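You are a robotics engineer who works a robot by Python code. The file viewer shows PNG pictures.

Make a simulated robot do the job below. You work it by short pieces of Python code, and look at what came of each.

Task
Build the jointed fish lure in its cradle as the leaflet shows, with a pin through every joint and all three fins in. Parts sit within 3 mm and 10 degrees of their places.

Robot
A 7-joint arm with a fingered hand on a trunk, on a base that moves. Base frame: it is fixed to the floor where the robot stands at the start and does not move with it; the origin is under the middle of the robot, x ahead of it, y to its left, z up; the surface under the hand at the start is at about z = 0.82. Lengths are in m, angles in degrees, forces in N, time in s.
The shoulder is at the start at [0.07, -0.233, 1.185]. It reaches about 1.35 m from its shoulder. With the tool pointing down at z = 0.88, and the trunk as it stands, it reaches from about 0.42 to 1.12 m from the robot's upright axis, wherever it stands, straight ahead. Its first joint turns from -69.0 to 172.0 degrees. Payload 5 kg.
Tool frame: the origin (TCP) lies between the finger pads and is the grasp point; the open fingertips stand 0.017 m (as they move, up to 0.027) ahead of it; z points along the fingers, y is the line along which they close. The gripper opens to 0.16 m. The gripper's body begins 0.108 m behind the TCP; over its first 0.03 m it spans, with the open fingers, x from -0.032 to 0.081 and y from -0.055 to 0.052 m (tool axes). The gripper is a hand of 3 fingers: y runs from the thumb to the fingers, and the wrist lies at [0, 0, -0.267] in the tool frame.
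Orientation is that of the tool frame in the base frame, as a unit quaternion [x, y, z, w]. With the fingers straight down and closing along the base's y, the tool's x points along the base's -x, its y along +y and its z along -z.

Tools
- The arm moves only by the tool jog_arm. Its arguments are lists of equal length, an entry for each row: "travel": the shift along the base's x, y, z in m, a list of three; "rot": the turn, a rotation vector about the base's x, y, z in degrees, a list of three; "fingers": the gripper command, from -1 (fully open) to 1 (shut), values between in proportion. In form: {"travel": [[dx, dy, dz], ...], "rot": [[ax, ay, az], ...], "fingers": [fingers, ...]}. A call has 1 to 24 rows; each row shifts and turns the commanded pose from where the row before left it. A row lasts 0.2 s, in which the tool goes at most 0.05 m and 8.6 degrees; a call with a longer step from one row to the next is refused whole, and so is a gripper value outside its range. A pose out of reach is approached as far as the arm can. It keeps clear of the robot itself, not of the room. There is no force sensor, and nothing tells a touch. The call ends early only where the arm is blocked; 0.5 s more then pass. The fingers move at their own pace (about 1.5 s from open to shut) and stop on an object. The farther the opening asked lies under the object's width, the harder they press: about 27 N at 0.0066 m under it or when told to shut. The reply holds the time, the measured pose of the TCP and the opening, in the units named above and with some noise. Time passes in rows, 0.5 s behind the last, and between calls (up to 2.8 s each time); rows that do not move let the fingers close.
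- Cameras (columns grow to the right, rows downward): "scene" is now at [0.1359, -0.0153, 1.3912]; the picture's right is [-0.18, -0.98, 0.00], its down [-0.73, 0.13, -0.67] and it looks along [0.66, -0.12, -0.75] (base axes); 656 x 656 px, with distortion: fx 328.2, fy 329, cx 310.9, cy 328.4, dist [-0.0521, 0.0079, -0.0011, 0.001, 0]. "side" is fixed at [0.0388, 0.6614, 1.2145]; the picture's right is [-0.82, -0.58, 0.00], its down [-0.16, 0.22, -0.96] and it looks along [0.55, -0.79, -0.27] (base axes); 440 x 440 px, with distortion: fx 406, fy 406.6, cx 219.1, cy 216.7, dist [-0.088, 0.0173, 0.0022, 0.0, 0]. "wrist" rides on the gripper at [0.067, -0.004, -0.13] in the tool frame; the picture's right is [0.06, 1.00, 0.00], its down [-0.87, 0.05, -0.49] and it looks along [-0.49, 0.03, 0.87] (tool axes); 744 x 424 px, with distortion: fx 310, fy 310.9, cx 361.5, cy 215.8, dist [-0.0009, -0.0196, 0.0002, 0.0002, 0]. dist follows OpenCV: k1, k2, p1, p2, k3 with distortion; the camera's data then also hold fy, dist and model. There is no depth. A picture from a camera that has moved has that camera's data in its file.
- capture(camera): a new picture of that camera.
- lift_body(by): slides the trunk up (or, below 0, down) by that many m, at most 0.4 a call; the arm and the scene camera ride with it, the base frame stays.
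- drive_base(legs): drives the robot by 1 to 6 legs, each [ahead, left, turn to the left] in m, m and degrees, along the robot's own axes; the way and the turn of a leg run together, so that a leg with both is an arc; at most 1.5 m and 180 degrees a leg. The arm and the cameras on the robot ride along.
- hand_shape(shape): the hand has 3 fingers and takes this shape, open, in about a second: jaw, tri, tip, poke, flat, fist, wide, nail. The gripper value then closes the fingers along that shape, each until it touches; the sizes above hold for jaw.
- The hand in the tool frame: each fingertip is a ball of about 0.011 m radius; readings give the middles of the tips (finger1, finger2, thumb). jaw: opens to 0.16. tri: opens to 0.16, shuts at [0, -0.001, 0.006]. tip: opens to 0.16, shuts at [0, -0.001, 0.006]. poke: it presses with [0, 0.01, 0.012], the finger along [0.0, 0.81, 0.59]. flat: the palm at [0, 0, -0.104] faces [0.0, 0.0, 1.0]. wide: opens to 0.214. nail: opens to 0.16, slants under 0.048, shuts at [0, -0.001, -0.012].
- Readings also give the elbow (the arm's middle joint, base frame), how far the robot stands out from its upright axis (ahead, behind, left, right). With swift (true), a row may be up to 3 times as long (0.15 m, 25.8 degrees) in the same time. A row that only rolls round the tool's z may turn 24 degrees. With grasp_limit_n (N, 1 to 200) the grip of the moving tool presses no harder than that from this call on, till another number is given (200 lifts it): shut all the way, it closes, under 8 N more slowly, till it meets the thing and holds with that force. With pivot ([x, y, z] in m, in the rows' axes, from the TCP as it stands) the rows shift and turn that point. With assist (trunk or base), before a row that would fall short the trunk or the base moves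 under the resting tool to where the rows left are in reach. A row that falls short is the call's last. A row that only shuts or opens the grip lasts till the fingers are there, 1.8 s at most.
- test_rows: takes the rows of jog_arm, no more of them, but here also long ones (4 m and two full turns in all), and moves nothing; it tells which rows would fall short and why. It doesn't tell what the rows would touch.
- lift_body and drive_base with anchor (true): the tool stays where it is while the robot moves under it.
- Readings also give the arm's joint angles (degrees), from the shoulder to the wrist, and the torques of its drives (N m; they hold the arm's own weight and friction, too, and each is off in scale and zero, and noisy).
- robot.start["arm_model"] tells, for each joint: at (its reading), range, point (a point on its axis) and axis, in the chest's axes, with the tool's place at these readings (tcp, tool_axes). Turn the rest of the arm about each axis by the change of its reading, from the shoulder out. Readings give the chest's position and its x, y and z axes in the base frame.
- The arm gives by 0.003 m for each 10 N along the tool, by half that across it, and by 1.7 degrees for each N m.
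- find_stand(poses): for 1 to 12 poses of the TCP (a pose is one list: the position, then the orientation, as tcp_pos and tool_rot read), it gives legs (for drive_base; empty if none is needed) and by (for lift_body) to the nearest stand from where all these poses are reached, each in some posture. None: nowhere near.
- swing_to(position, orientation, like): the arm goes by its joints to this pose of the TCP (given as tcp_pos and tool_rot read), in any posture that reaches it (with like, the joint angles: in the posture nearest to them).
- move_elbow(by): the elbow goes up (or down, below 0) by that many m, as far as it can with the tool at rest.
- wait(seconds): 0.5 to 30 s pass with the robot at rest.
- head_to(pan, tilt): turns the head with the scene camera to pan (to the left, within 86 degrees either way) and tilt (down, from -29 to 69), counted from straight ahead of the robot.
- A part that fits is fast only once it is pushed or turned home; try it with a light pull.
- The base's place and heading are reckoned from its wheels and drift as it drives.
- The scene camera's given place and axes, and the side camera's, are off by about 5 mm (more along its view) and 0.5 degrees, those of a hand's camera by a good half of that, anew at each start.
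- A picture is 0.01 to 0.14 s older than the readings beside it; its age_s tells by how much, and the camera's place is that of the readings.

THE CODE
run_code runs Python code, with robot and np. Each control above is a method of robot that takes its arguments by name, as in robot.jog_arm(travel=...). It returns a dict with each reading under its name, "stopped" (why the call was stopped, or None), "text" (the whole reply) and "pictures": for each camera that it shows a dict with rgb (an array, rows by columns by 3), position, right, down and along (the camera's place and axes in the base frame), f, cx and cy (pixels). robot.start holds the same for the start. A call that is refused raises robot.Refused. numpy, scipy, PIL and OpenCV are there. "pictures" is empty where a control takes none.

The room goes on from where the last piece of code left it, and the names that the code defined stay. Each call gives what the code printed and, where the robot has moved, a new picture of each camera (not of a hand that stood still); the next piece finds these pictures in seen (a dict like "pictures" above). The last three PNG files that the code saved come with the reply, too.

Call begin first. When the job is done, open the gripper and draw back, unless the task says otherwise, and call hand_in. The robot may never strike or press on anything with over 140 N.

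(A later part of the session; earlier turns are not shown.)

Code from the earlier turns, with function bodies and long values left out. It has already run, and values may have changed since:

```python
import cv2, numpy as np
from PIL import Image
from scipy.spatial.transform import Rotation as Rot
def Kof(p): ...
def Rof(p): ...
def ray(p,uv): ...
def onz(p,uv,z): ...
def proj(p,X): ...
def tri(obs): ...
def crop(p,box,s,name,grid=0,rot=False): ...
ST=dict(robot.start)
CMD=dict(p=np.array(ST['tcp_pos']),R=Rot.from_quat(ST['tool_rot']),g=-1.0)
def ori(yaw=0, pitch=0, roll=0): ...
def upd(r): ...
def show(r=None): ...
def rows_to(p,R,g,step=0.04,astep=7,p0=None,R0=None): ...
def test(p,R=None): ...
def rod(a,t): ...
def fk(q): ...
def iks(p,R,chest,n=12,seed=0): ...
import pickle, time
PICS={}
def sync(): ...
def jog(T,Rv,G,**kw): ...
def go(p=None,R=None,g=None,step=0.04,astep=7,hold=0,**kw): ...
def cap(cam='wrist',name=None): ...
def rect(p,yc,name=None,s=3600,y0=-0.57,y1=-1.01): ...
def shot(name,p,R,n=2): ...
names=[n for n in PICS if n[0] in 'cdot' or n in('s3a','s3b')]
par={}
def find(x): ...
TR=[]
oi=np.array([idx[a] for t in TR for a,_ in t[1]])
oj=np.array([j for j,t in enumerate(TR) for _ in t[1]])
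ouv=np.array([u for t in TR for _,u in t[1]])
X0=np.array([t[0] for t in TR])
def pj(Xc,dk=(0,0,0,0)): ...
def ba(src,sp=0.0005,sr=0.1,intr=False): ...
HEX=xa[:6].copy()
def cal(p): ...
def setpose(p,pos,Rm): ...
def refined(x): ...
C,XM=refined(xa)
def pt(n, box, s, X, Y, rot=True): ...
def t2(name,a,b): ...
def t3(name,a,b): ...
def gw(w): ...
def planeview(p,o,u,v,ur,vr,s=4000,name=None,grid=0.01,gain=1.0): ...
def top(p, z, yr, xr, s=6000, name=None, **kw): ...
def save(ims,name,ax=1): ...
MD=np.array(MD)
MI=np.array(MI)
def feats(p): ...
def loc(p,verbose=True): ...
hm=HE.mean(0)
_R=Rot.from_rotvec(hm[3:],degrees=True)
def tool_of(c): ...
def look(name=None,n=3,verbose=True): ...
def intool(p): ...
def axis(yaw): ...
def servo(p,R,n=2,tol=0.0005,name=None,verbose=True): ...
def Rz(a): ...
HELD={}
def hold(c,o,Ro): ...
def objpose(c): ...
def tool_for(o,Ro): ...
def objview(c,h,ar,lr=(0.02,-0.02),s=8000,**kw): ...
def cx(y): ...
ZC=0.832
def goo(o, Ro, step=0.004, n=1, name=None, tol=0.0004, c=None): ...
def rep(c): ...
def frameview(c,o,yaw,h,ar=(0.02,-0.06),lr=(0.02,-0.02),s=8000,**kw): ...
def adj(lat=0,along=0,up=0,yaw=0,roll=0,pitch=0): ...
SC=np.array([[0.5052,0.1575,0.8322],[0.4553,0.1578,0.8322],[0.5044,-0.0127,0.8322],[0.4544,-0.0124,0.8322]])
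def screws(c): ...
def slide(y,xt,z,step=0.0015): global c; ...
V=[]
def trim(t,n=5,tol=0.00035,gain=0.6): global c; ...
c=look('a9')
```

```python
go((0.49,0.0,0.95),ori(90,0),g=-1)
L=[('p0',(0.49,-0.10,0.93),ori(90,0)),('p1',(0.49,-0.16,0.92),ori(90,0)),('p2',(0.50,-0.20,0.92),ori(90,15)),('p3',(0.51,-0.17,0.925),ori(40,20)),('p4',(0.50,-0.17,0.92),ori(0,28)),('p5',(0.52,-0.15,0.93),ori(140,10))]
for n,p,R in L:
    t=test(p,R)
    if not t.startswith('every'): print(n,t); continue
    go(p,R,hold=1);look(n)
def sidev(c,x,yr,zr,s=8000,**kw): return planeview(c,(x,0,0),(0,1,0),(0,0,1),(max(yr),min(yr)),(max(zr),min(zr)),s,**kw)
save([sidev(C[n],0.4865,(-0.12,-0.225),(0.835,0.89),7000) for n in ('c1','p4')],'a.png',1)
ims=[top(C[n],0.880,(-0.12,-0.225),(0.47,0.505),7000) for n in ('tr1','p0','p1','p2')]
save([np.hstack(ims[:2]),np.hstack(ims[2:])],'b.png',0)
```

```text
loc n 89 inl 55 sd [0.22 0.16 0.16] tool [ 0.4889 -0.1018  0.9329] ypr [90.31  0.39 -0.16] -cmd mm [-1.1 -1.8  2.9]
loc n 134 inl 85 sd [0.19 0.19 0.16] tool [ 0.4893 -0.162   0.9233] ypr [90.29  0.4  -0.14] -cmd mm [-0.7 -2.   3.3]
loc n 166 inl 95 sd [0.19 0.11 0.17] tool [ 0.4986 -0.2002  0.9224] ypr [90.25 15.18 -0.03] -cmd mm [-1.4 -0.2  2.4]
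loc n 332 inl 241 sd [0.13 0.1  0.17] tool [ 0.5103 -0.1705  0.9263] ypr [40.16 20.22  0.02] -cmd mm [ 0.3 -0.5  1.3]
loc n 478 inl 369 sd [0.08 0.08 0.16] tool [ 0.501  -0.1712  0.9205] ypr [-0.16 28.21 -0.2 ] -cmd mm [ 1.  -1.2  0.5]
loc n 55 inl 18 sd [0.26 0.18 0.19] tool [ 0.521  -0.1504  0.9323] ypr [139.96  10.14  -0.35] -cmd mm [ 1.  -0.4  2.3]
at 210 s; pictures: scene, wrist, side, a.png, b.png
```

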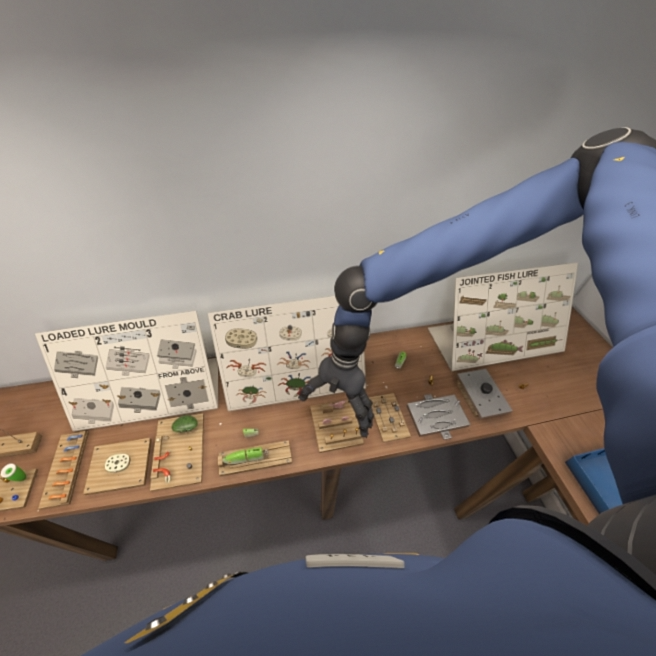

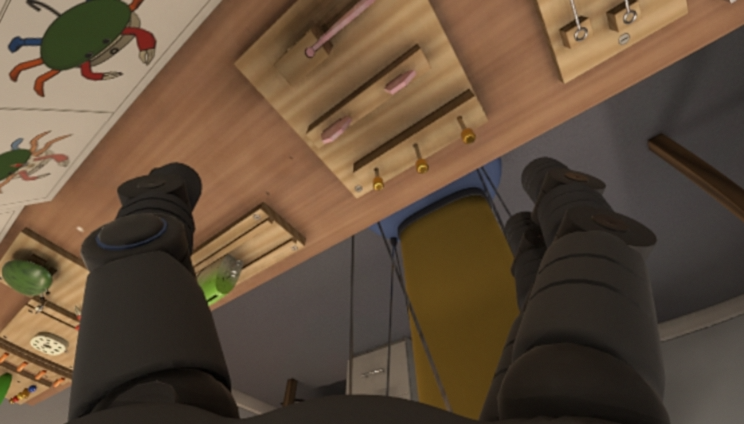

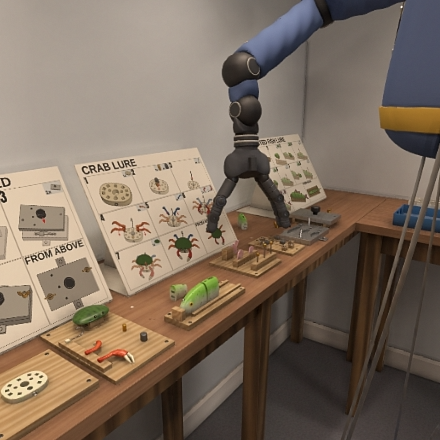

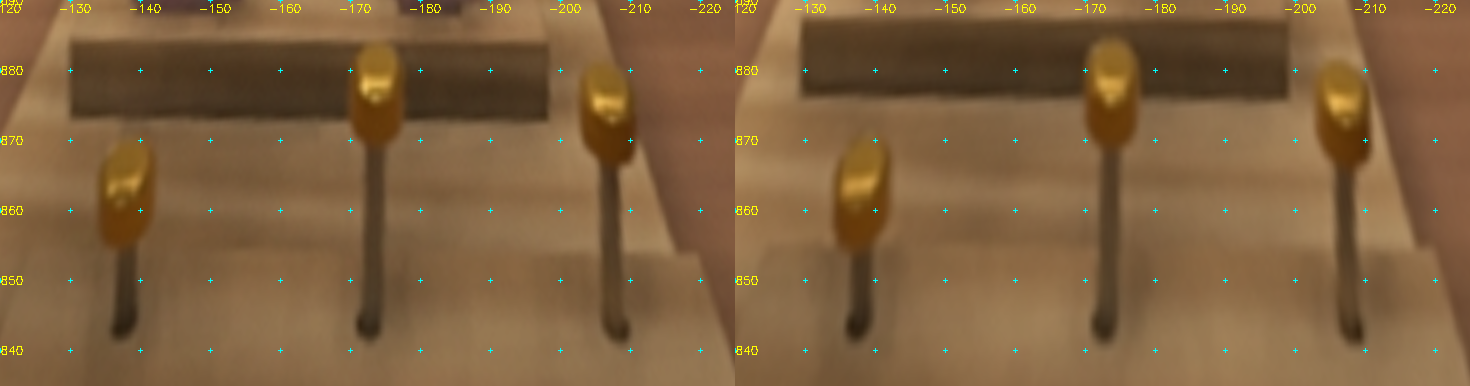

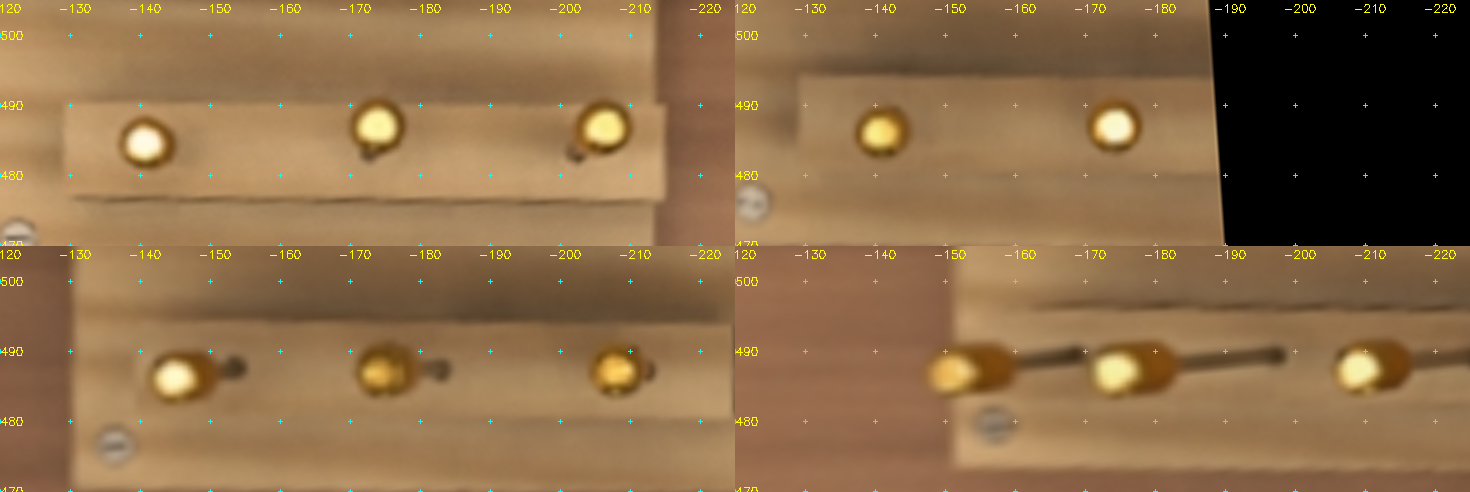

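```python
FC={}
def getF(n):
    if n not in FC:
        p=PICS[n];uv,d=feats(p)
        hsv=cv2.cvtColor(cv2.GaussianBlur(p['rgb'],(0,0),1.5),cv2.COLOR_RGB2HSV)
        dark=((hsv[...,2]<80)&(hsv[...,1]<70)).astype(np.uint8);dark=cv2.dilate(cv2.morphologyEx(dark,cv2.MORPH_OPEN,np.ones((11,11))),np.ones((15,15)))
        m=dark[np.clip(uv[:,1].round().astype(int),0,423),np.clip(uv[:,0].round().astype(int),0,743)]==0
        FC[n]=(uv[m],d[m].astype(np.float32))
    return FC[n]
def movable(X):
    x,y,z=X.T
    return ((x>0.52)&(x<0.62)&(y>-0.07)&(y<0.19)&(z>0.823))|((x>0.466)&(x<0.494)&(y>-0.08)&(y<0.153)&(z>0.835))|((x>0.47)&(x<0.6)&(y>-0.215)&(y<-0.115)&(z>0.8455))|((x>0.66)&(x<0.77)&(y>-0.47)&(y<-0.38)&(z>0.823))
def rebuild(nm):
    global names,TR,oi,oj,ouv,X0,XM,MD,MI,par
    names=nm;FF={n:getF(n)+(ray(C[n],getF(n)[0]),) for n in nm};par={}
    for i,a in enumerate(nm):
        for b in nm[i+1:]:
            oa,ob=C[a]['position'],C[b]['position'];bl=ob-oa
            if np.linalg.norm(bl)>0.25: continue
            ua,da,ra=FF[a];ub,db,rb=FF[b]
            nn=np.cross(ra,bl);nn/=np.linalg.norm(nn,axis=1,keepdims=True)
            Sm=da@db.T;Sm[np.abs(nn@rb.T)>(1.5/310+0.0002/np.linalg.norm(bl))]=0
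            j=Sm.argmax(1);back=Sm.argmax(0);top2=-np.partition(-Sm,1,axis=1)[:,:2];dd=np.sqrt(np.maximum(2-2*top2,0))
            for ia in np.where((back[j]==np.arange(len(j)))&(top2[:,0]>0.94)&(dd[:,0]<0.7*dd[:,1]))[0]:
                par[find((a,ia))]=find((b,j[ia]))
    tr={}
    for x in list(par): tr.setdefault(find(x),[]).append(x)
    TR=[];DS=[]
    for t in tr.values():
        for it in range(4):
            if len(t)<3: break
            D=np.array([FF[a][2][i] for a,i in t]);O=np.array([C[a]['position'] for a,i in t])
            Ms=np.eye(3)-D[:,:,None]*D[:,None,:];X=np.linalg.lstsq(Ms.sum(0),np.einsum('nij,nj->i',Ms,O),rcond=None)[0]
            V=X-O;e=np.linalg.norm(np.cross(V,D),axis=1)/np.linalg.norm(V,axis=1)*310
            if e.max()<1.5:
                if (D@D.T).min()<np.cos(np.radians(8)) and 0.8<X[2]<1.1 and 0.4<X[0]<0.85 and not movable(X) and len({a for a,_ in t})==len(t):
                    TR.append((X,[(a,FF[a][0][i]) for a,i in t]));DS.append([FF[a][1][i] for a,i in t])
                break
            t=[x for x,ee in zip(t,e) if ee<max(1.5,0.6*e.max())]
    ix={n:i for i,n in enumerate(nm)}
    oi=np.array([ix[a] for t in TR for a,_ in t[1]]);oj=np.array([j for j,t in enumerate(TR) for _ in t[1]]);ouv=np.array([u for t in TR for _,u in t[1]]);X0=np.array([t[0] for t in TR])
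    print(len(TR),len(oi));return np.array([d for ds in DS for d in ds])
def ba2(sp=0.55,sr=0.075):
    import scipy.sparse as sps, scipy.sparse.linalg as spl
    from scipy.optimize._numdiff import approx_derivative
    N=len(names);Cp=np.array([PICS[n]['position'] for n in names]);Cr=Rot.from_matrix(np.array([Rof(PICS[n]).T for n in names]))
    def err(x):
        he=x[:6];dp=x[6:6+6*N].reshape(N,6);X=x[6+6*N:].reshape(-1,3)/1000
        cp=Cp+Cr.apply(he[:3]/1000)+dp[:,:3]/1000;M=(Rot.from_rotvec(dp[:,3:],degrees=True)*Cr*Rot.from_rotvec(he[3:],degrees=True)).as_matrix()
        return pj(np.einsum('nji,nj->ni',M[oi],X[oj]-cp[oi]))-ouv,cp,M
    dp0=[]
    for n in names:
        q=cal(PICS[n]);dp0.append(np.r_[(C[n]['position']-q['position'])*1000,Rot.from_matrix(Rof(C[n]).T@Rof(q)).as_rotvec(degrees=True)])
    x=np.r_[HEX,np.ravel(dp0),X0.ravel()*1000];no=len(oi)
    pr=np.r_[np.zeros(6),np.tile([1/sp]*3+[1/sr]*3,N),np.zeros(X0.size)+1e-3];xp=np.r_[np.zeros(6+6*N),X0.ravel()*1000]
    for it in range(10):
        e=err(x)[0];w=np.repeat(1/np.sqrt(1+(np.linalg.norm(e,axis=1)/0.4)**2)/0.3,2);rows=[];cols=[];vals=[]
        for sel,col in [([k],np.full(no,k)) for k in range(6)]+[(6+6*np.arange(N)+k,6+6*oi+k) for k in range(6)]+[(6+6*N+3*np.arange(len(X0))+k,6+6*N+3*oj+k) for k in range(3)]:
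            x2=x.copy();x2[sel]+=1e-4;vals.append(((err(x2)[0]-e)/1e-4).ravel()*w);rows.append(np.arange(2*no));cols.append(np.repeat(col,2))
        J=sps.csr_matrix((np.concatenate(vals),(np.concatenate(rows),np.concatenate(cols))),shape=(2*no,len(x)))
        H=(J.T@J+sps.diags(pr**2)).tocsr();g=J.T@(e.ravel()*w)+pr**2*(x-xp);m=6+6*N
        Hp=H[m:,m:].tobsr(blocksize=(3,3));Hi=sps.bsr_matrix((np.linalg.inv(Hp.data),Hp.indices,Hp.indptr),shape=Hp.shape).tocsr();B=H[:m,m:]
        d1=np.linalg.solve(H[:m,:m].toarray()-(B@Hi@B.T).toarray(),-(g[:m]-B@(Hi@g[m:])));x=x+np.r_[d1,-Hi@(g[m:]+B.T@d1)]
    e,cp,M=err(x);print('he',x[:6],'std',x[6:6+6*N].reshape(N,6).std(0),'med',np.median(np.linalg.norm(e,axis=1)))
    return x,np.linalg.norm(e,axis=1),cp,M
t0=time.time()
nm=[n for n in C if n not in('h6','h7','h8','a6','a3','h2')]
DSC=rebuild(nm);x2,e2,cp2,M2=ba2();print(time.time()-t0)
print('shift of cams mm',np.mean([cp2[i]-C[n]['position'] for i,n in enumerate(nm)],0)*1000,np.std([cp2[i]-C[n]['position'] for i,n in enumerate(nm)],0)*1000)
```

```text
2009 11656
he [ 1.2774  1.2009 -6.1514 -0.0505 -0.0073  0.0285] std [0.3951 0.5355 0.5671 0.056  0.0428 0.0589] med 0.22363568525774252
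35.42354989051819
shift of cams mm [ 0.0189 -0.0686 -0.8887] [0.2324 0.3496 0.2007]
at 210 s; pictures: none, as the robot has not moved
```

```python
Cold=dict(C);HEX=x2[:6].copy();XM=x2[6+6*len(nm):].reshape(-1,3)/1000
CT_p=hm[:3]+_R.apply(HEX[:3]/1000);CT_R=_R*Rot.from_rotvec(HEX[3:],degrees=True);print(CT_p)
for i,n in enumerate(nm):
    C[n]=setpose(C[n],cp2[i],M2[i]);C[n]['T'],C[n]['TR']=tool_of(C[n])
med=np.array([np.median(e2[oj==j]) for j in range(len(XM))]);ok=(e2<0.6)&(med[oj]<0.4)
MD=DSC[ok];MI=oj[ok];print(len(set(MI)))
def remap(X,ns): return tri([(C[n],proj(Cold[n],X)) for n in ns])
for s in SC[:3]: print('screw',s,remap(s,['d3','d4','d5','c6','a7']))
print('table',remap(np.array([0.5374,0.1771,0.8197]),['d3','d4','c6']))
print('hole1',remap(np.array([0.4794,0.0803,0.8777]),['a8','a9']))
print('pinB',remap(np.array([0.4871,-0.1738,0.876]),['tr1','c1','p4','p0','p1','p2']))
print('holeB',remap(np.array([0.4861,-0.1727,0.8438]),['tr1','c1','p4','p1','p2']))
for n in ('a7','p1','h9'): loc(PICS[n])
```

```text
[ 0.0687 -0.0036 -0.136 ]
1650
screw [0.5052 0.1575 0.8322] (array([0.505 , 0.1568, 0.832 ]), [0.0, 0.1, 0.1, 0.1, 0.1])
screw [0.4553 0.1578 0.8322] (array([0.4552, 0.157 , 0.832 ]), [0.1, 0.2, 0.1, 0.1, 0.2])
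screw [ 0.5044 -0.0127  0.8322] (array([ 0.5045, -0.0129,  0.8319]), [0.0, 0.2, 0.1, 0.1, 0.4])
table (array([0.5371, 0.1764, 0.8196]), [0.0, 0.0, 0.0])
hole1 (array([0.4794, 0.0796, 0.8772]), [0.1, 0.1])
pinB (array([ 0.4874, -0.1735,  0.8756]), [0.2, 0.1, 0.1, 0.1, 0.0, 0.2])
holeB (array([ 0.4865, -0.1724,  0.8435]), [0.1, 0.1, 0.1, 0.1, 0.1])
loc n 125 inl 104 sd [0.16 0.12 0.12] tool [0.4791 0.0452 0.8642] ypr [91.33  0.02  2.28] -cmd mm [ 0.1 -0.4  1.5]
loc n 191 inl 154 sd [0.16 0.15 0.13] tool [ 0.4896 -0.1616  0.9235] ypr [90.28  0.36 -0.17] -cmd mm [-0.4 -1.6  3.5]
loc n 52 inl 42 sd [0.25 0.18 0.16] tool [0.4794 0.1108 0.8648] ypr [88.28 -0.13  2.26] -cmd mm [ 0.4 -1.5  2.4]
at 210 s; pictures: none, as the robot has not moved
```

```python
ZC=0.8318
PINB=np.array([0.4874,-0.1735,0.8756]);HOLEB=np.array([0.4865,-0.1724,0.8435])
RP=ori(90,0,3);PIV=np.array([0.0076,0.0,0.0047])
pg=PINB-RP.apply(PIV);print(pg)
go(pg+[0,0,0.05],RP,g=gw(0.03),step=0.02);go(g=gw(0.014),hold=2,grasp_limit_n=6);print(ST['grip_width'],ST['fingertips'])
go(pg+[0,0,0.022],step=0.01,hold=1);c=servo(pg+[0,0,0.022],RP,2,name='q0')
def tipsw(c): return np.array([c['T']+c['TR'].apply(t) for t in ST['fingertips']])
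print((tipsw(c)-PINB)*1000)
go(CMD['p']+[0,0,-0.022],step=0.005,hold=1);c=servo(pg,RP,3,name='q1');print((tipsw(c)-PINB)*1000)
def wz(c,name=None,box=(300,90,440,250),s=6,marks=(),gain=1.5):
    im=np.clip(crop(c,box,s,None)*float(gain),0,255).astype(np.uint8)
    for X in marks:
        u=proj(c,X);cv2.drawMarker(im,(int((u[0]-box[0]+.5)*s),int((u[1]-box[1]+.5)*s)),(0,255,255),cv2.MARKER_CROSS,8,1)
    if name: Image.fromarray(im).save(name)
    return im
wz(c,'a.png',marks=[PINB,HOLEB]);
```

```text
[ 0.4876 -0.1659  0.8803]
0.0129 [[0.0153, 0.0179, 0.0064], [-0.0149, 0.0183, 0.007], [-0.0004, -0.0191, 0.0049]]
 servo err mm [-2.14 -1.12 -0.51] deg [-0.19  0.14 -0.11]
 servo err mm [-0.41 -0.13 -1.09] deg [-0.18  0.1  -0.09]
 servo err mm [-0.56 -0.24 -0.83] deg [ 0.23  0.03 -0.09]
[[-16.4167  -6.9146  21.2641]
 [-17.8525  22.684   21.4164]
 [ 19.6296   8.2456  21.6345]]
 servo err mm [ 0.23  0.65 -1.84] deg [ 0.28  0.06 -0.06]
 servo err mm [-0.05  0.44  0.54] deg [ 0.24  0.08 -0.06]
 servo err mm [0.84 0.17 0.38] deg [-0.18  0.04 -0.08]
 servo err mm [-0.67 -0.06 -0.16] deg [-0.28  0.04 -0.06]
[[-16.3213  -7.0223  -1.5356]
 [-17.7385  22.5746  -1.1197]
 [ 19.7344   8.1112  -1.0238]]
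at 220 s; pictures: scene, wrist, side, a.png
```

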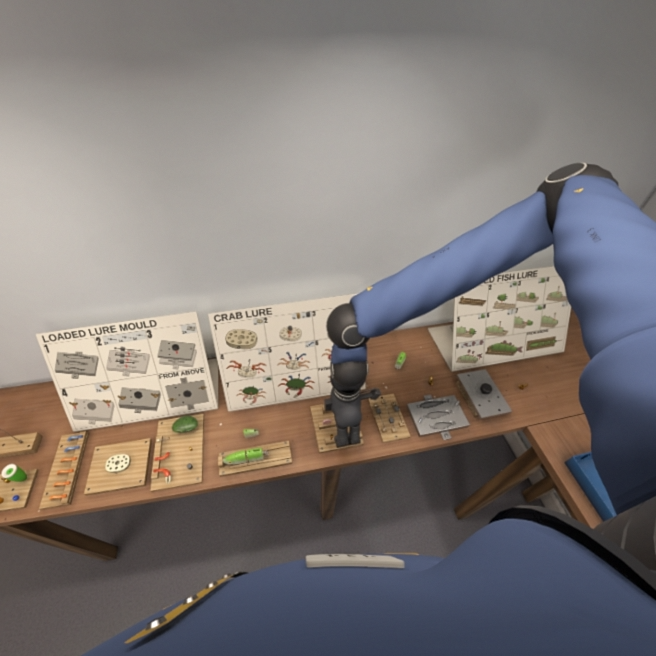

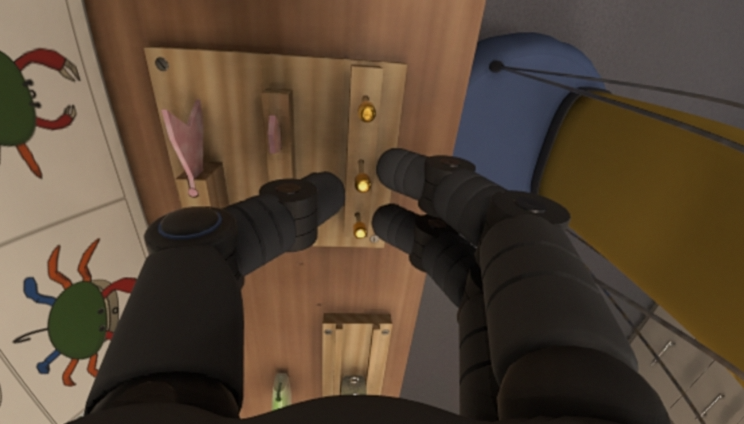

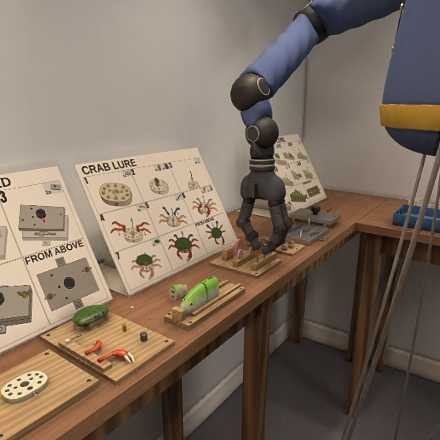

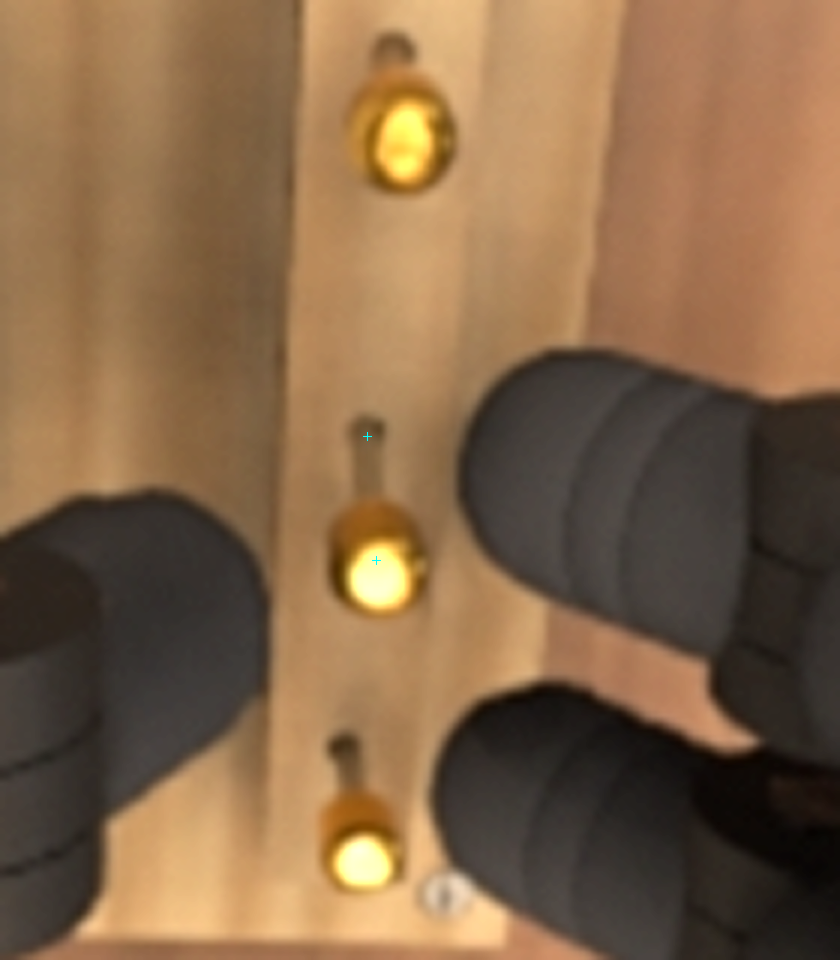

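```python
go(CMD['p']+[-0.0012,0.0001,0.0006],hold=1);c=look('q2');print((tipsw(c)-PINB)*1000)
V=[wz(c,box=(320,130,420,240),s=5,marks=[PINB,HOLEB])]
go(g=gw(0.008),hold=2,grasp_limit_n=6);c=look('q3');print(ST['grip_width'],(tipsw(c)-PINB)*1000)
V.append(wz(c,box=(320,130,420,240),s=5,marks=[PINB,HOLEB]))
save(V,'a.png')
```

```text
loc n 65 inl 24 sd [0.22 0.22 0.2 ] tool [ 0.4871 -0.1654  0.8804] ypr [90.12  0.34  2.97] -cmd mm [1.9 0.4 1.5]
[[-17.4775  -6.5987  -1.605 ]
 [-18.9256  22.9963  -1.1583]
 [ 18.5625   8.5721  -1.0864]]
loc n 64 inl 35 sd [0.22 0.21 0.19] tool [ 0.4872 -0.1654  0.8804] ypr [90.11  0.32  2.99] -cmd mm [2.  0.3 1.5]
0.0088 [[-14.0957  -7.0386  -1.3994]
 [-14.2351  23.2585  -0.8255]
 [ 16.0377   8.0189  -0.8869]]
at 222 s; pictures: scene, wrist, side, a.png
```

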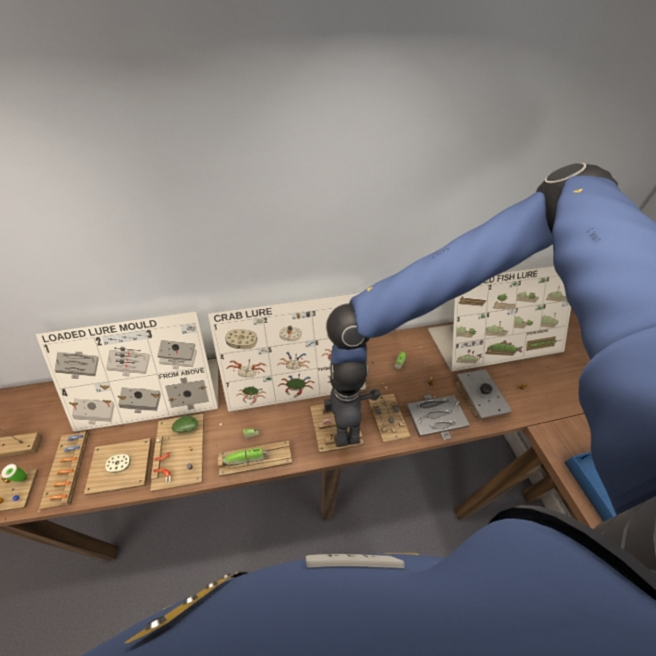

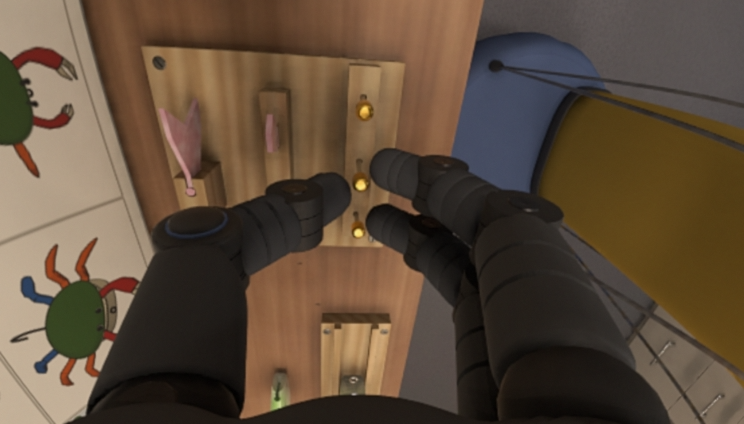

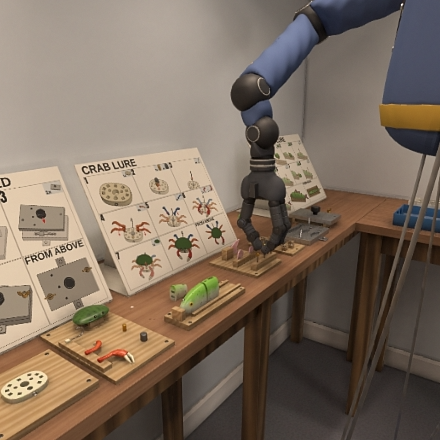

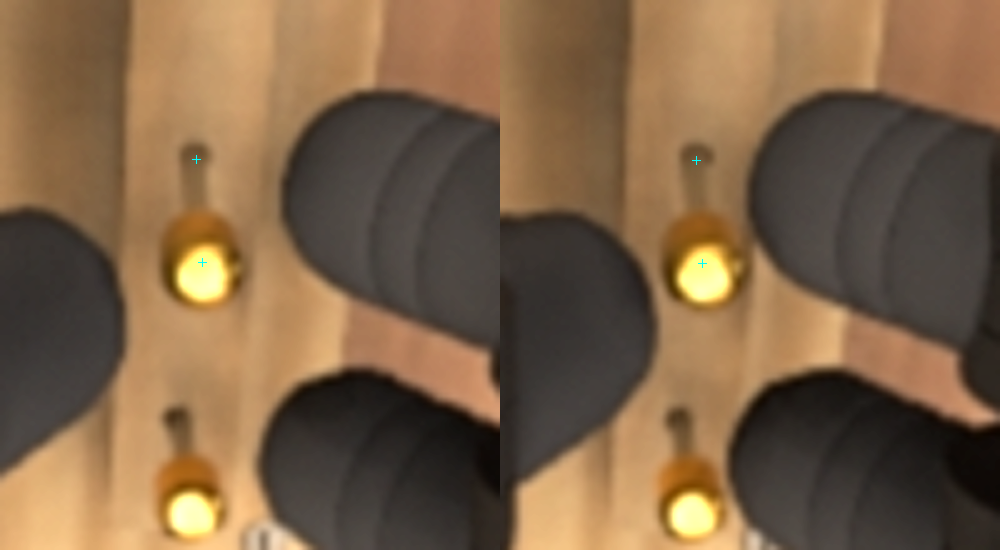

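```python
go(CMD['p']+[-0.0005,0.0,0.0007],hold=1);c=look('q4');print((tipsw(c)-PINB)*1000)
V=[wz(c,box=(320,130,420,240),s=5,marks=[PINB,HOLEB])]
go(g=gw(0.0012),hold=4,grasp_limit_n=6);c=look('q5');print(ST['grip_width'],(tipsw(c)-PINB)*1000)
V.append(wz(c,box=(320,130,420,240),s=5,marks=[PINB,HOLEB]))
save(V,'a.png')
```

```text
loc n 68 inl 33 sd [0.22 0.21 0.19] tool [ 0.4873 -0.1652  0.8813] ypr [90.07  0.27  2.95] -cmd mm [2.6 0.6 1.7]
[[-14.0211  -6.7838  -0.4439]
 [-14.1384  23.5138   0.1029]
 [ 16.1231   8.2517   0.0749]]
loc n 76 inl 33 sd [0.21 0.21 0.19] tool [ 0.4872 -0.1652  0.8811] ypr [90.06  0.28  2.93] -cmd mm [2.5 0.6 1.6]
0.0003 [[-11.4618  -7.0208  -0.0549]
 [ -6.6907  22.8843   0.0465]
 [ 10.5002   8.1984   0.9968]]
at 224 s; pictures: scene, wrist, side, a.png
```

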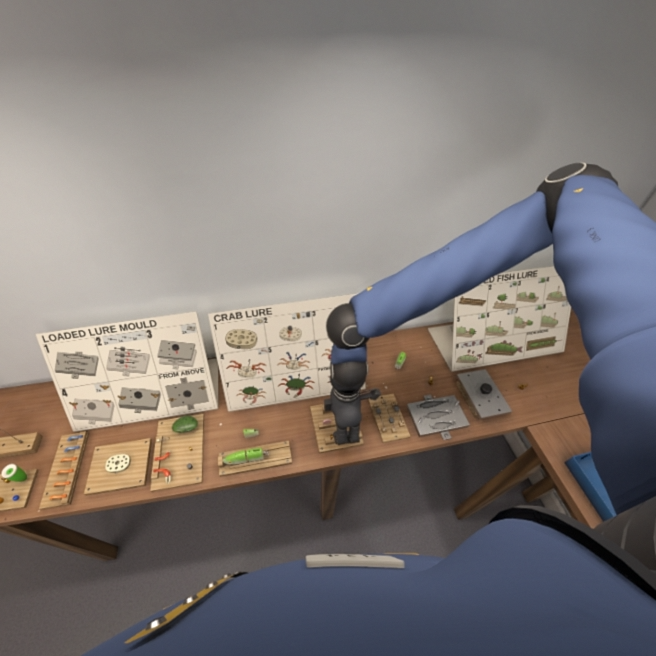

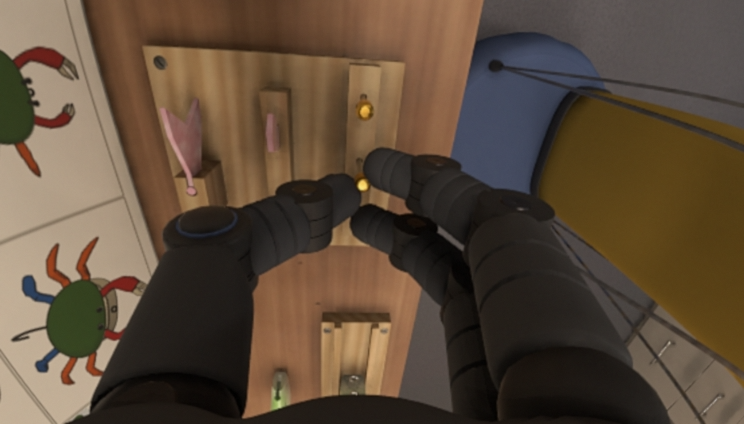

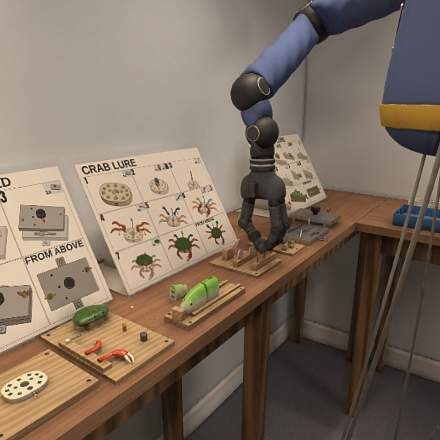

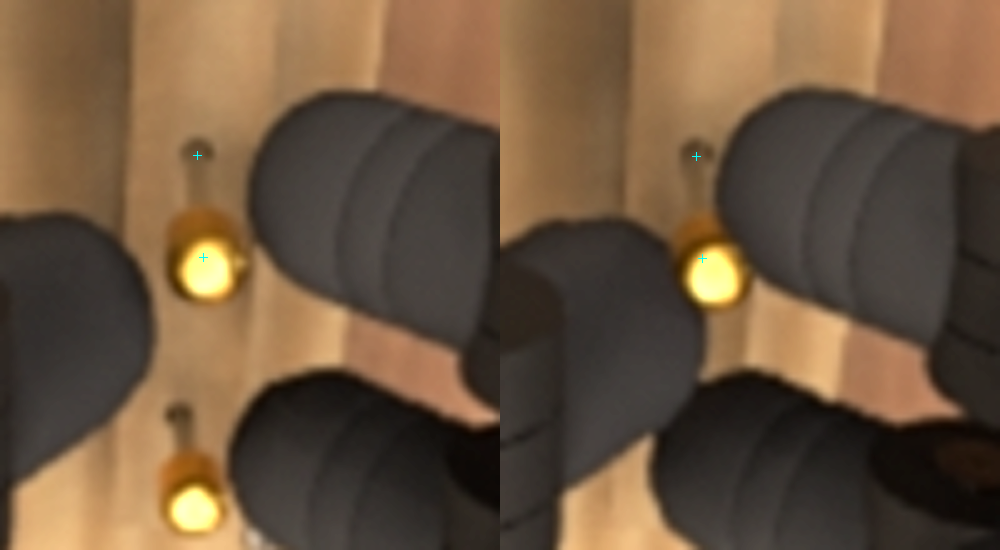

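```python
V=[wz(C['q5'],box=(335,135,390,210),s=6)]
for i,dz in enumerate((0.005,0.007,0.007,0.015)):
    go(CMD['p']+[0,0,dz],step=0.002,hold=1);c=look('q6%d'%i);V.append(wz(c,box=(335,135,390,210),s=6))
print(ST['grip_width'],ST['fingertips'])
save(V,'a.png')
```

```text
loc n 80 inl 43 sd [0.22 0.22 0.19] tool [ 0.4865 -0.1658  0.8863] ypr [90.07  0.31  2.95] -cmd mm [ 1.8 -0.   1.7]
loc n 83 inl 39 sd [0.22 0.22 0.2 ] tool [ 0.4874 -0.1652  0.8942] ypr [90.1   0.34  2.96] -cmd mm [2.7 0.6 2.6]
loc n 90 inl 48 sd [0.2  0.21 0.19] tool [ 0.4864 -0.1651  0.9001] ypr [90.12  0.3   2.96] -cmd mm [1.7 0.7 1.5]
loc n 137 inl 77 sd [0.19 0.2  0.18] tool [ 0.4849 -0.166   0.9144] ypr [90.09  0.37  2.89] -cmd mm [ 0.2 -0.2  0.8]
0.0004 [[0.0153, 0.011, 0.0061], [-0.0149, 0.0051, 0.0049], [0.0001, -0.0109, 0.004]]
at 229 s; pictures: scene, wrist, side, a.png
```

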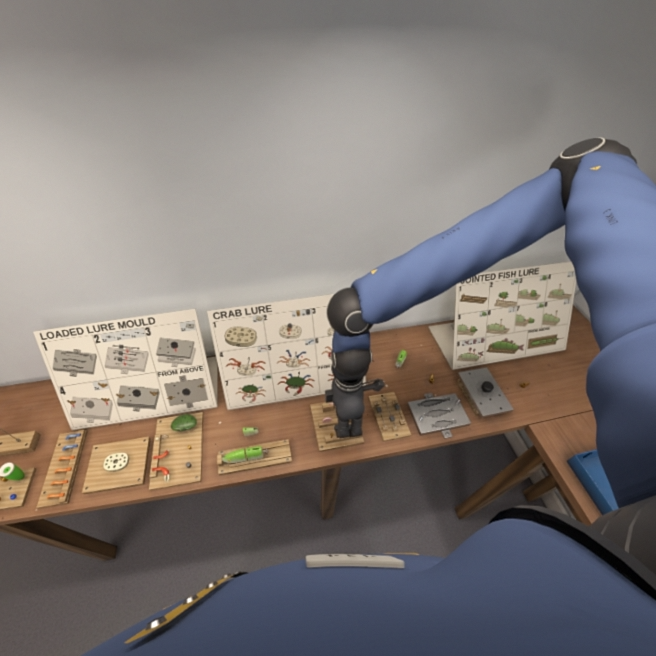

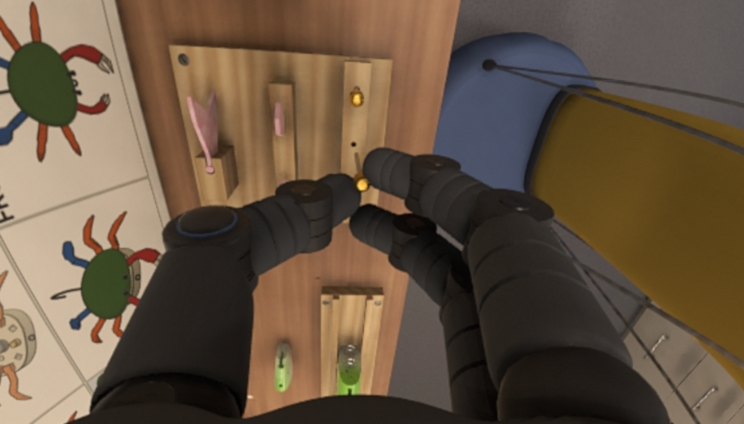

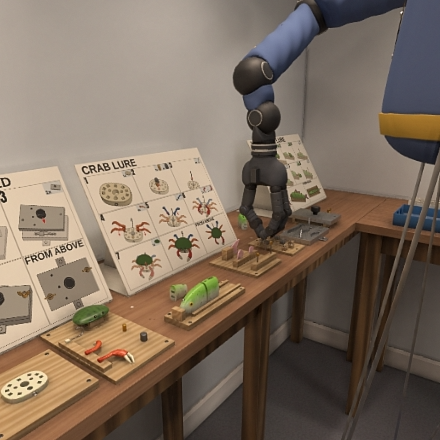

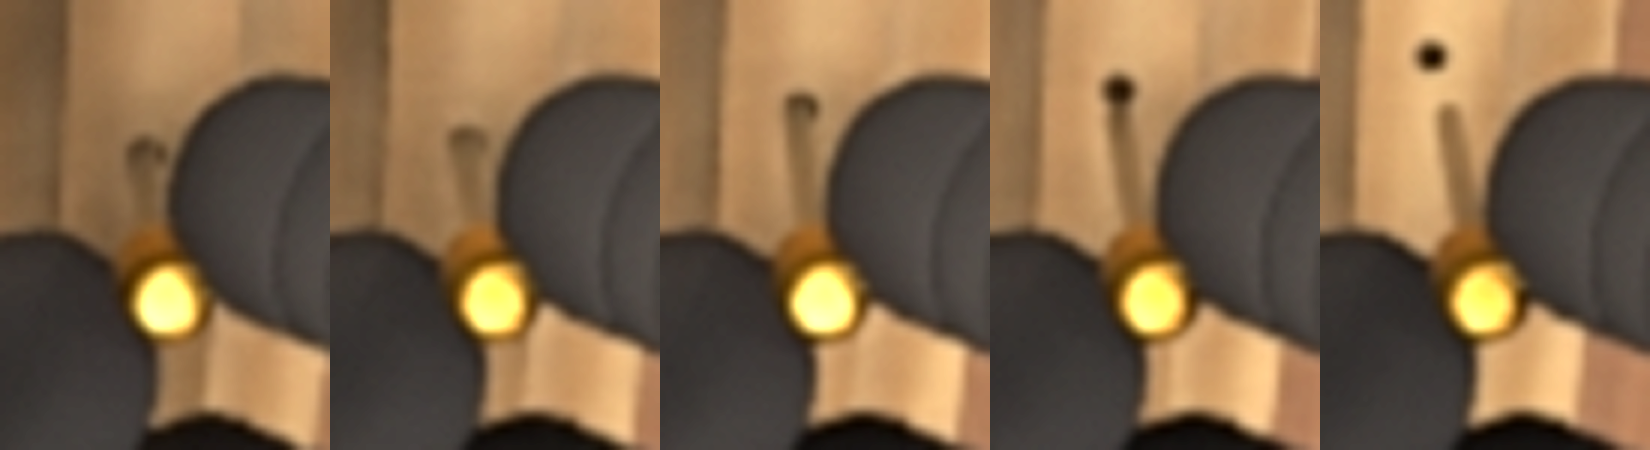

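```python
def rayz(p,uv,o,n):
    d=ray(p,uv)[0];return p['position']+d*((np.array(o)-p['position'])@n)/(d@n)
ct=intool(PICS['q63'])
hc=rayz(C['q5'],(361.1,181.9),(0,0,0.8756),np.array([0,0,1.]));hct=C['q5']['TR'].inv().apply(hc-C['q5']['T']);print('head world',hc,'tool',hct)
for Lh in (0.042,0.044,0.046,0.048):
    tp=rayz(ct,(356.1,152.4),hct+[0,0,Lh],np.array([0,0,1.]));d=RP.apply(tp-hct);print(Lh,tp,'tilt deg x,y',np.degrees(d[:2]/-d[2]))
go((0.485,-0.16,0.97),step=0.015);go((0.48,0.05,1.0),step=0.025)
R38=ori(38,0,3);print(test((0.34,0.28,1.08),R38))
go((0.34,0.28,1.08),R38,step=0.025,hold=2)
def sidepic(n=6):
    ps=[cap('side') for k in range(n)];q=ps[-1];q['rgb']=np.round(np.mean([a['rgb'] for a in ps],0)).astype(np.uint8);return q
s=sidepic();c=look('q7');hw=c['T']+c['TR'].apply(hct)
Rh=Rz(38)
im=planeview(s,hw,Rh.apply([1,0,0]),(0,0,1),(0.04,-0.04),(0.02,-0.06),9000,gain=1.2)
save([im,cv2.resize(wz(c,box=(335,135,390,210),s=6),(528,720))[:im.shape[0]]],'a.png')
```

```text
head world [ 0.4869 -0.1731  0.8756] tool [0.0079 0.0001 0.0055]
0.042 [ 0.0091 -0.0031  0.0475] tilt deg x,y [ 1.2919 -1.5852]
0.044 [ 0.0084 -0.0031  0.0495] tilt deg x,y [ 1.0902 -0.6697]
0.046 [ 0.0078 -0.003   0.0515] tilt deg x,y [0.906  0.1665]
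0.048 [ 0.0071 -0.003   0.0535] tilt deg x,y [0.7371 0.9332]
every row is in reach
fingertips at the last pose, as now bent (base frame): [[0.324, 0.279, 1.077], [0.351, 0.294, 1.077], [0.349, 0.272, 1.078]]
loc n 88 inl 47 sd [0.36 0.41 0.36] tool [0.3421 0.2799 1.0816] ypr [38.43 -0.05  2.78] -cmd mm [ 2.1 -0.1  1.6]
at 237 s; pictures: scene, wrist, side, a.png
```

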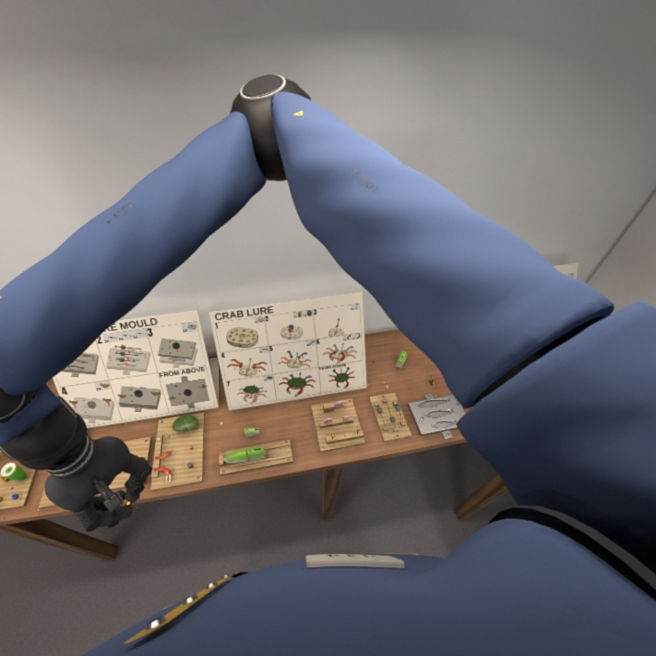

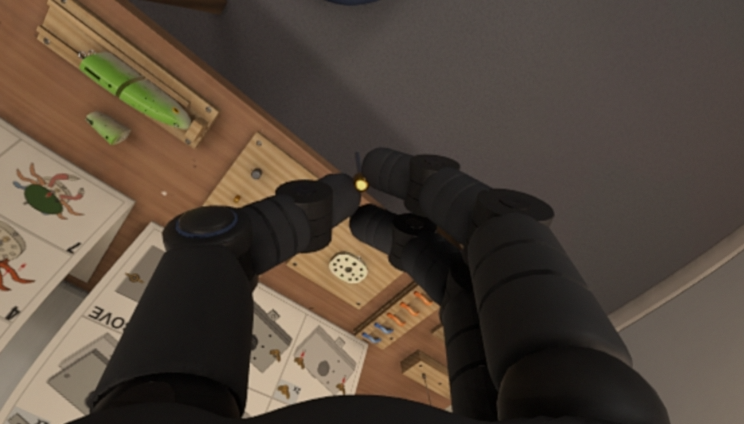

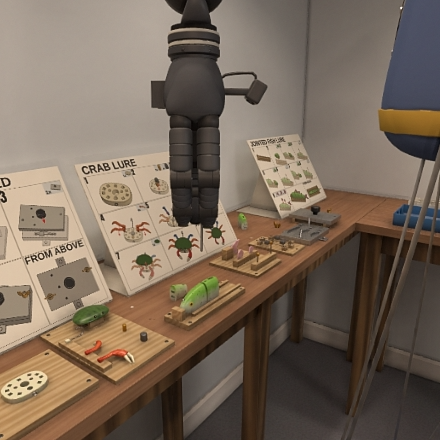

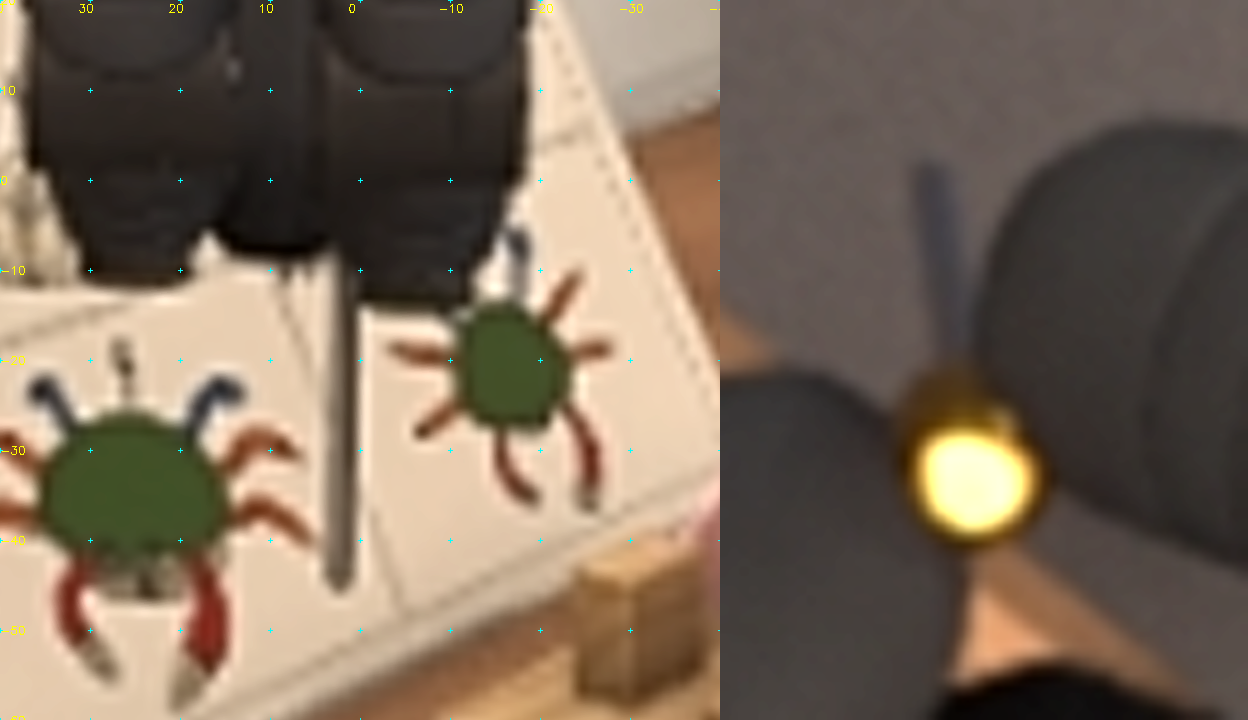

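```python
def setpin(headuv,tipuv,zh,L):
    ct=intool(PICS['q63']);n=np.array([0,0,1.])
    h=rayz(ct,headuv,(0,0,zh),n);t=rayz(ct,tipuv,(0,0,zh+L),n);ax=(h-t)/np.linalg.norm(h-t)
    up=RP.inv().apply([0,0,1]);cr=np.cross(up,ax);HELD['p']=t;HELD['R']=Rot.from_rotvec(cr/np.linalg.norm(cr)*np.arcsin(np.linalg.norm(cr)))*RP.inv();HELD['head']=h
    print('pin tip',t,'head',h,'tilt vs RP',np.degrees(RP.apply(-ax)[:2]))
setpin((361.1,181.9),(356.2,152.5),0.0055,0.046)
H1=np.array([0.4794,0.0796,0.8772])
go((0.47,0.12,1.02),RP,step=0.025)
p,R=tool_for(H1+[0,0,0.03],Rz(0));go(p,R,step=0.02,hold=1)
p,R=tool_for(H1+[0,0,0.012],Rz(0));go(p,R,step=0.006,hold=1);c=servo(p,R,1,name='r0');rep(c)
def darkspot(c,X,r=0.0028):
    s=20000;h=0.005;im=planeview(c,X,(1,0,0),(0,1,0),(-h,h),(-h,h),s,grid=0)[...,1].astype(float)
    yy,xx=np.mgrid[:im.shape[0],:im.shape[1]];xx=xx/s-h;yy=yy/s-h;m=np.zeros(2)
    for it in range(5):
        d=np.hypot(xx-m[0],yy-m[1]);bg=np.median(im[(d>r*0.9)&(d<r*1.2)]);w=np.clip(0.8*bg-im,0,0.45*bg)*(d<r);m=np.array([(w*xx).sum(),(w*yy).sum()])/w.sum()
    return np.array(X)+[m[0],m[1],0]
print('hole seen',darkspot(c,H1))
V=[wz(c,box=(335,125,390,200),s=9,marks=[H1,objpose(c)[0]])]
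c=goo(H1+[0,0,0.006],Rz(0),step=0.003,n=1,name='r1');print('hole seen',darkspot(c,H1))
V.append(wz(c,box=(335,125,390,200),s=9,marks=[H1,objpose(c)[0]]));save(V,'a.png')
```

```text
pin tip [ 0.0077 -0.003   0.0515] head [0.0079 0.0001 0.0055] tilt vs RP [0.8238 0.2441]
 servo err mm [ 0.95  1.63 -1.13] deg [-0.09  0.21 -0.14]
 servo err mm [-0.72 -0.5  -0.15] deg [-0.05  0.23 -0.11]
part at [480.3  80.1 889.3] [ 0.11 -0.23  0.05] tool-cmd [-0.  -0.8  1. ] tq [47.67, -4.79, 5.11, 7.57, 0.31, 0.76, 0.15]
hole seen [0.4791 0.0799 0.8772]
 servo err mm [-0.56 -1.   -1.72] deg [-0.11  0.28 -0.13]
 servo err mm [-0.51 -0.06  0.32] deg [ 0.21 -0.38 -0.16]
part at [479.6  79.5 882.9] [ 0.16  0.38 -0.21]
hole seen [0.4792 0.08   0.8772]
at 244 s; pictures: scene, wrist, side, a.png
```

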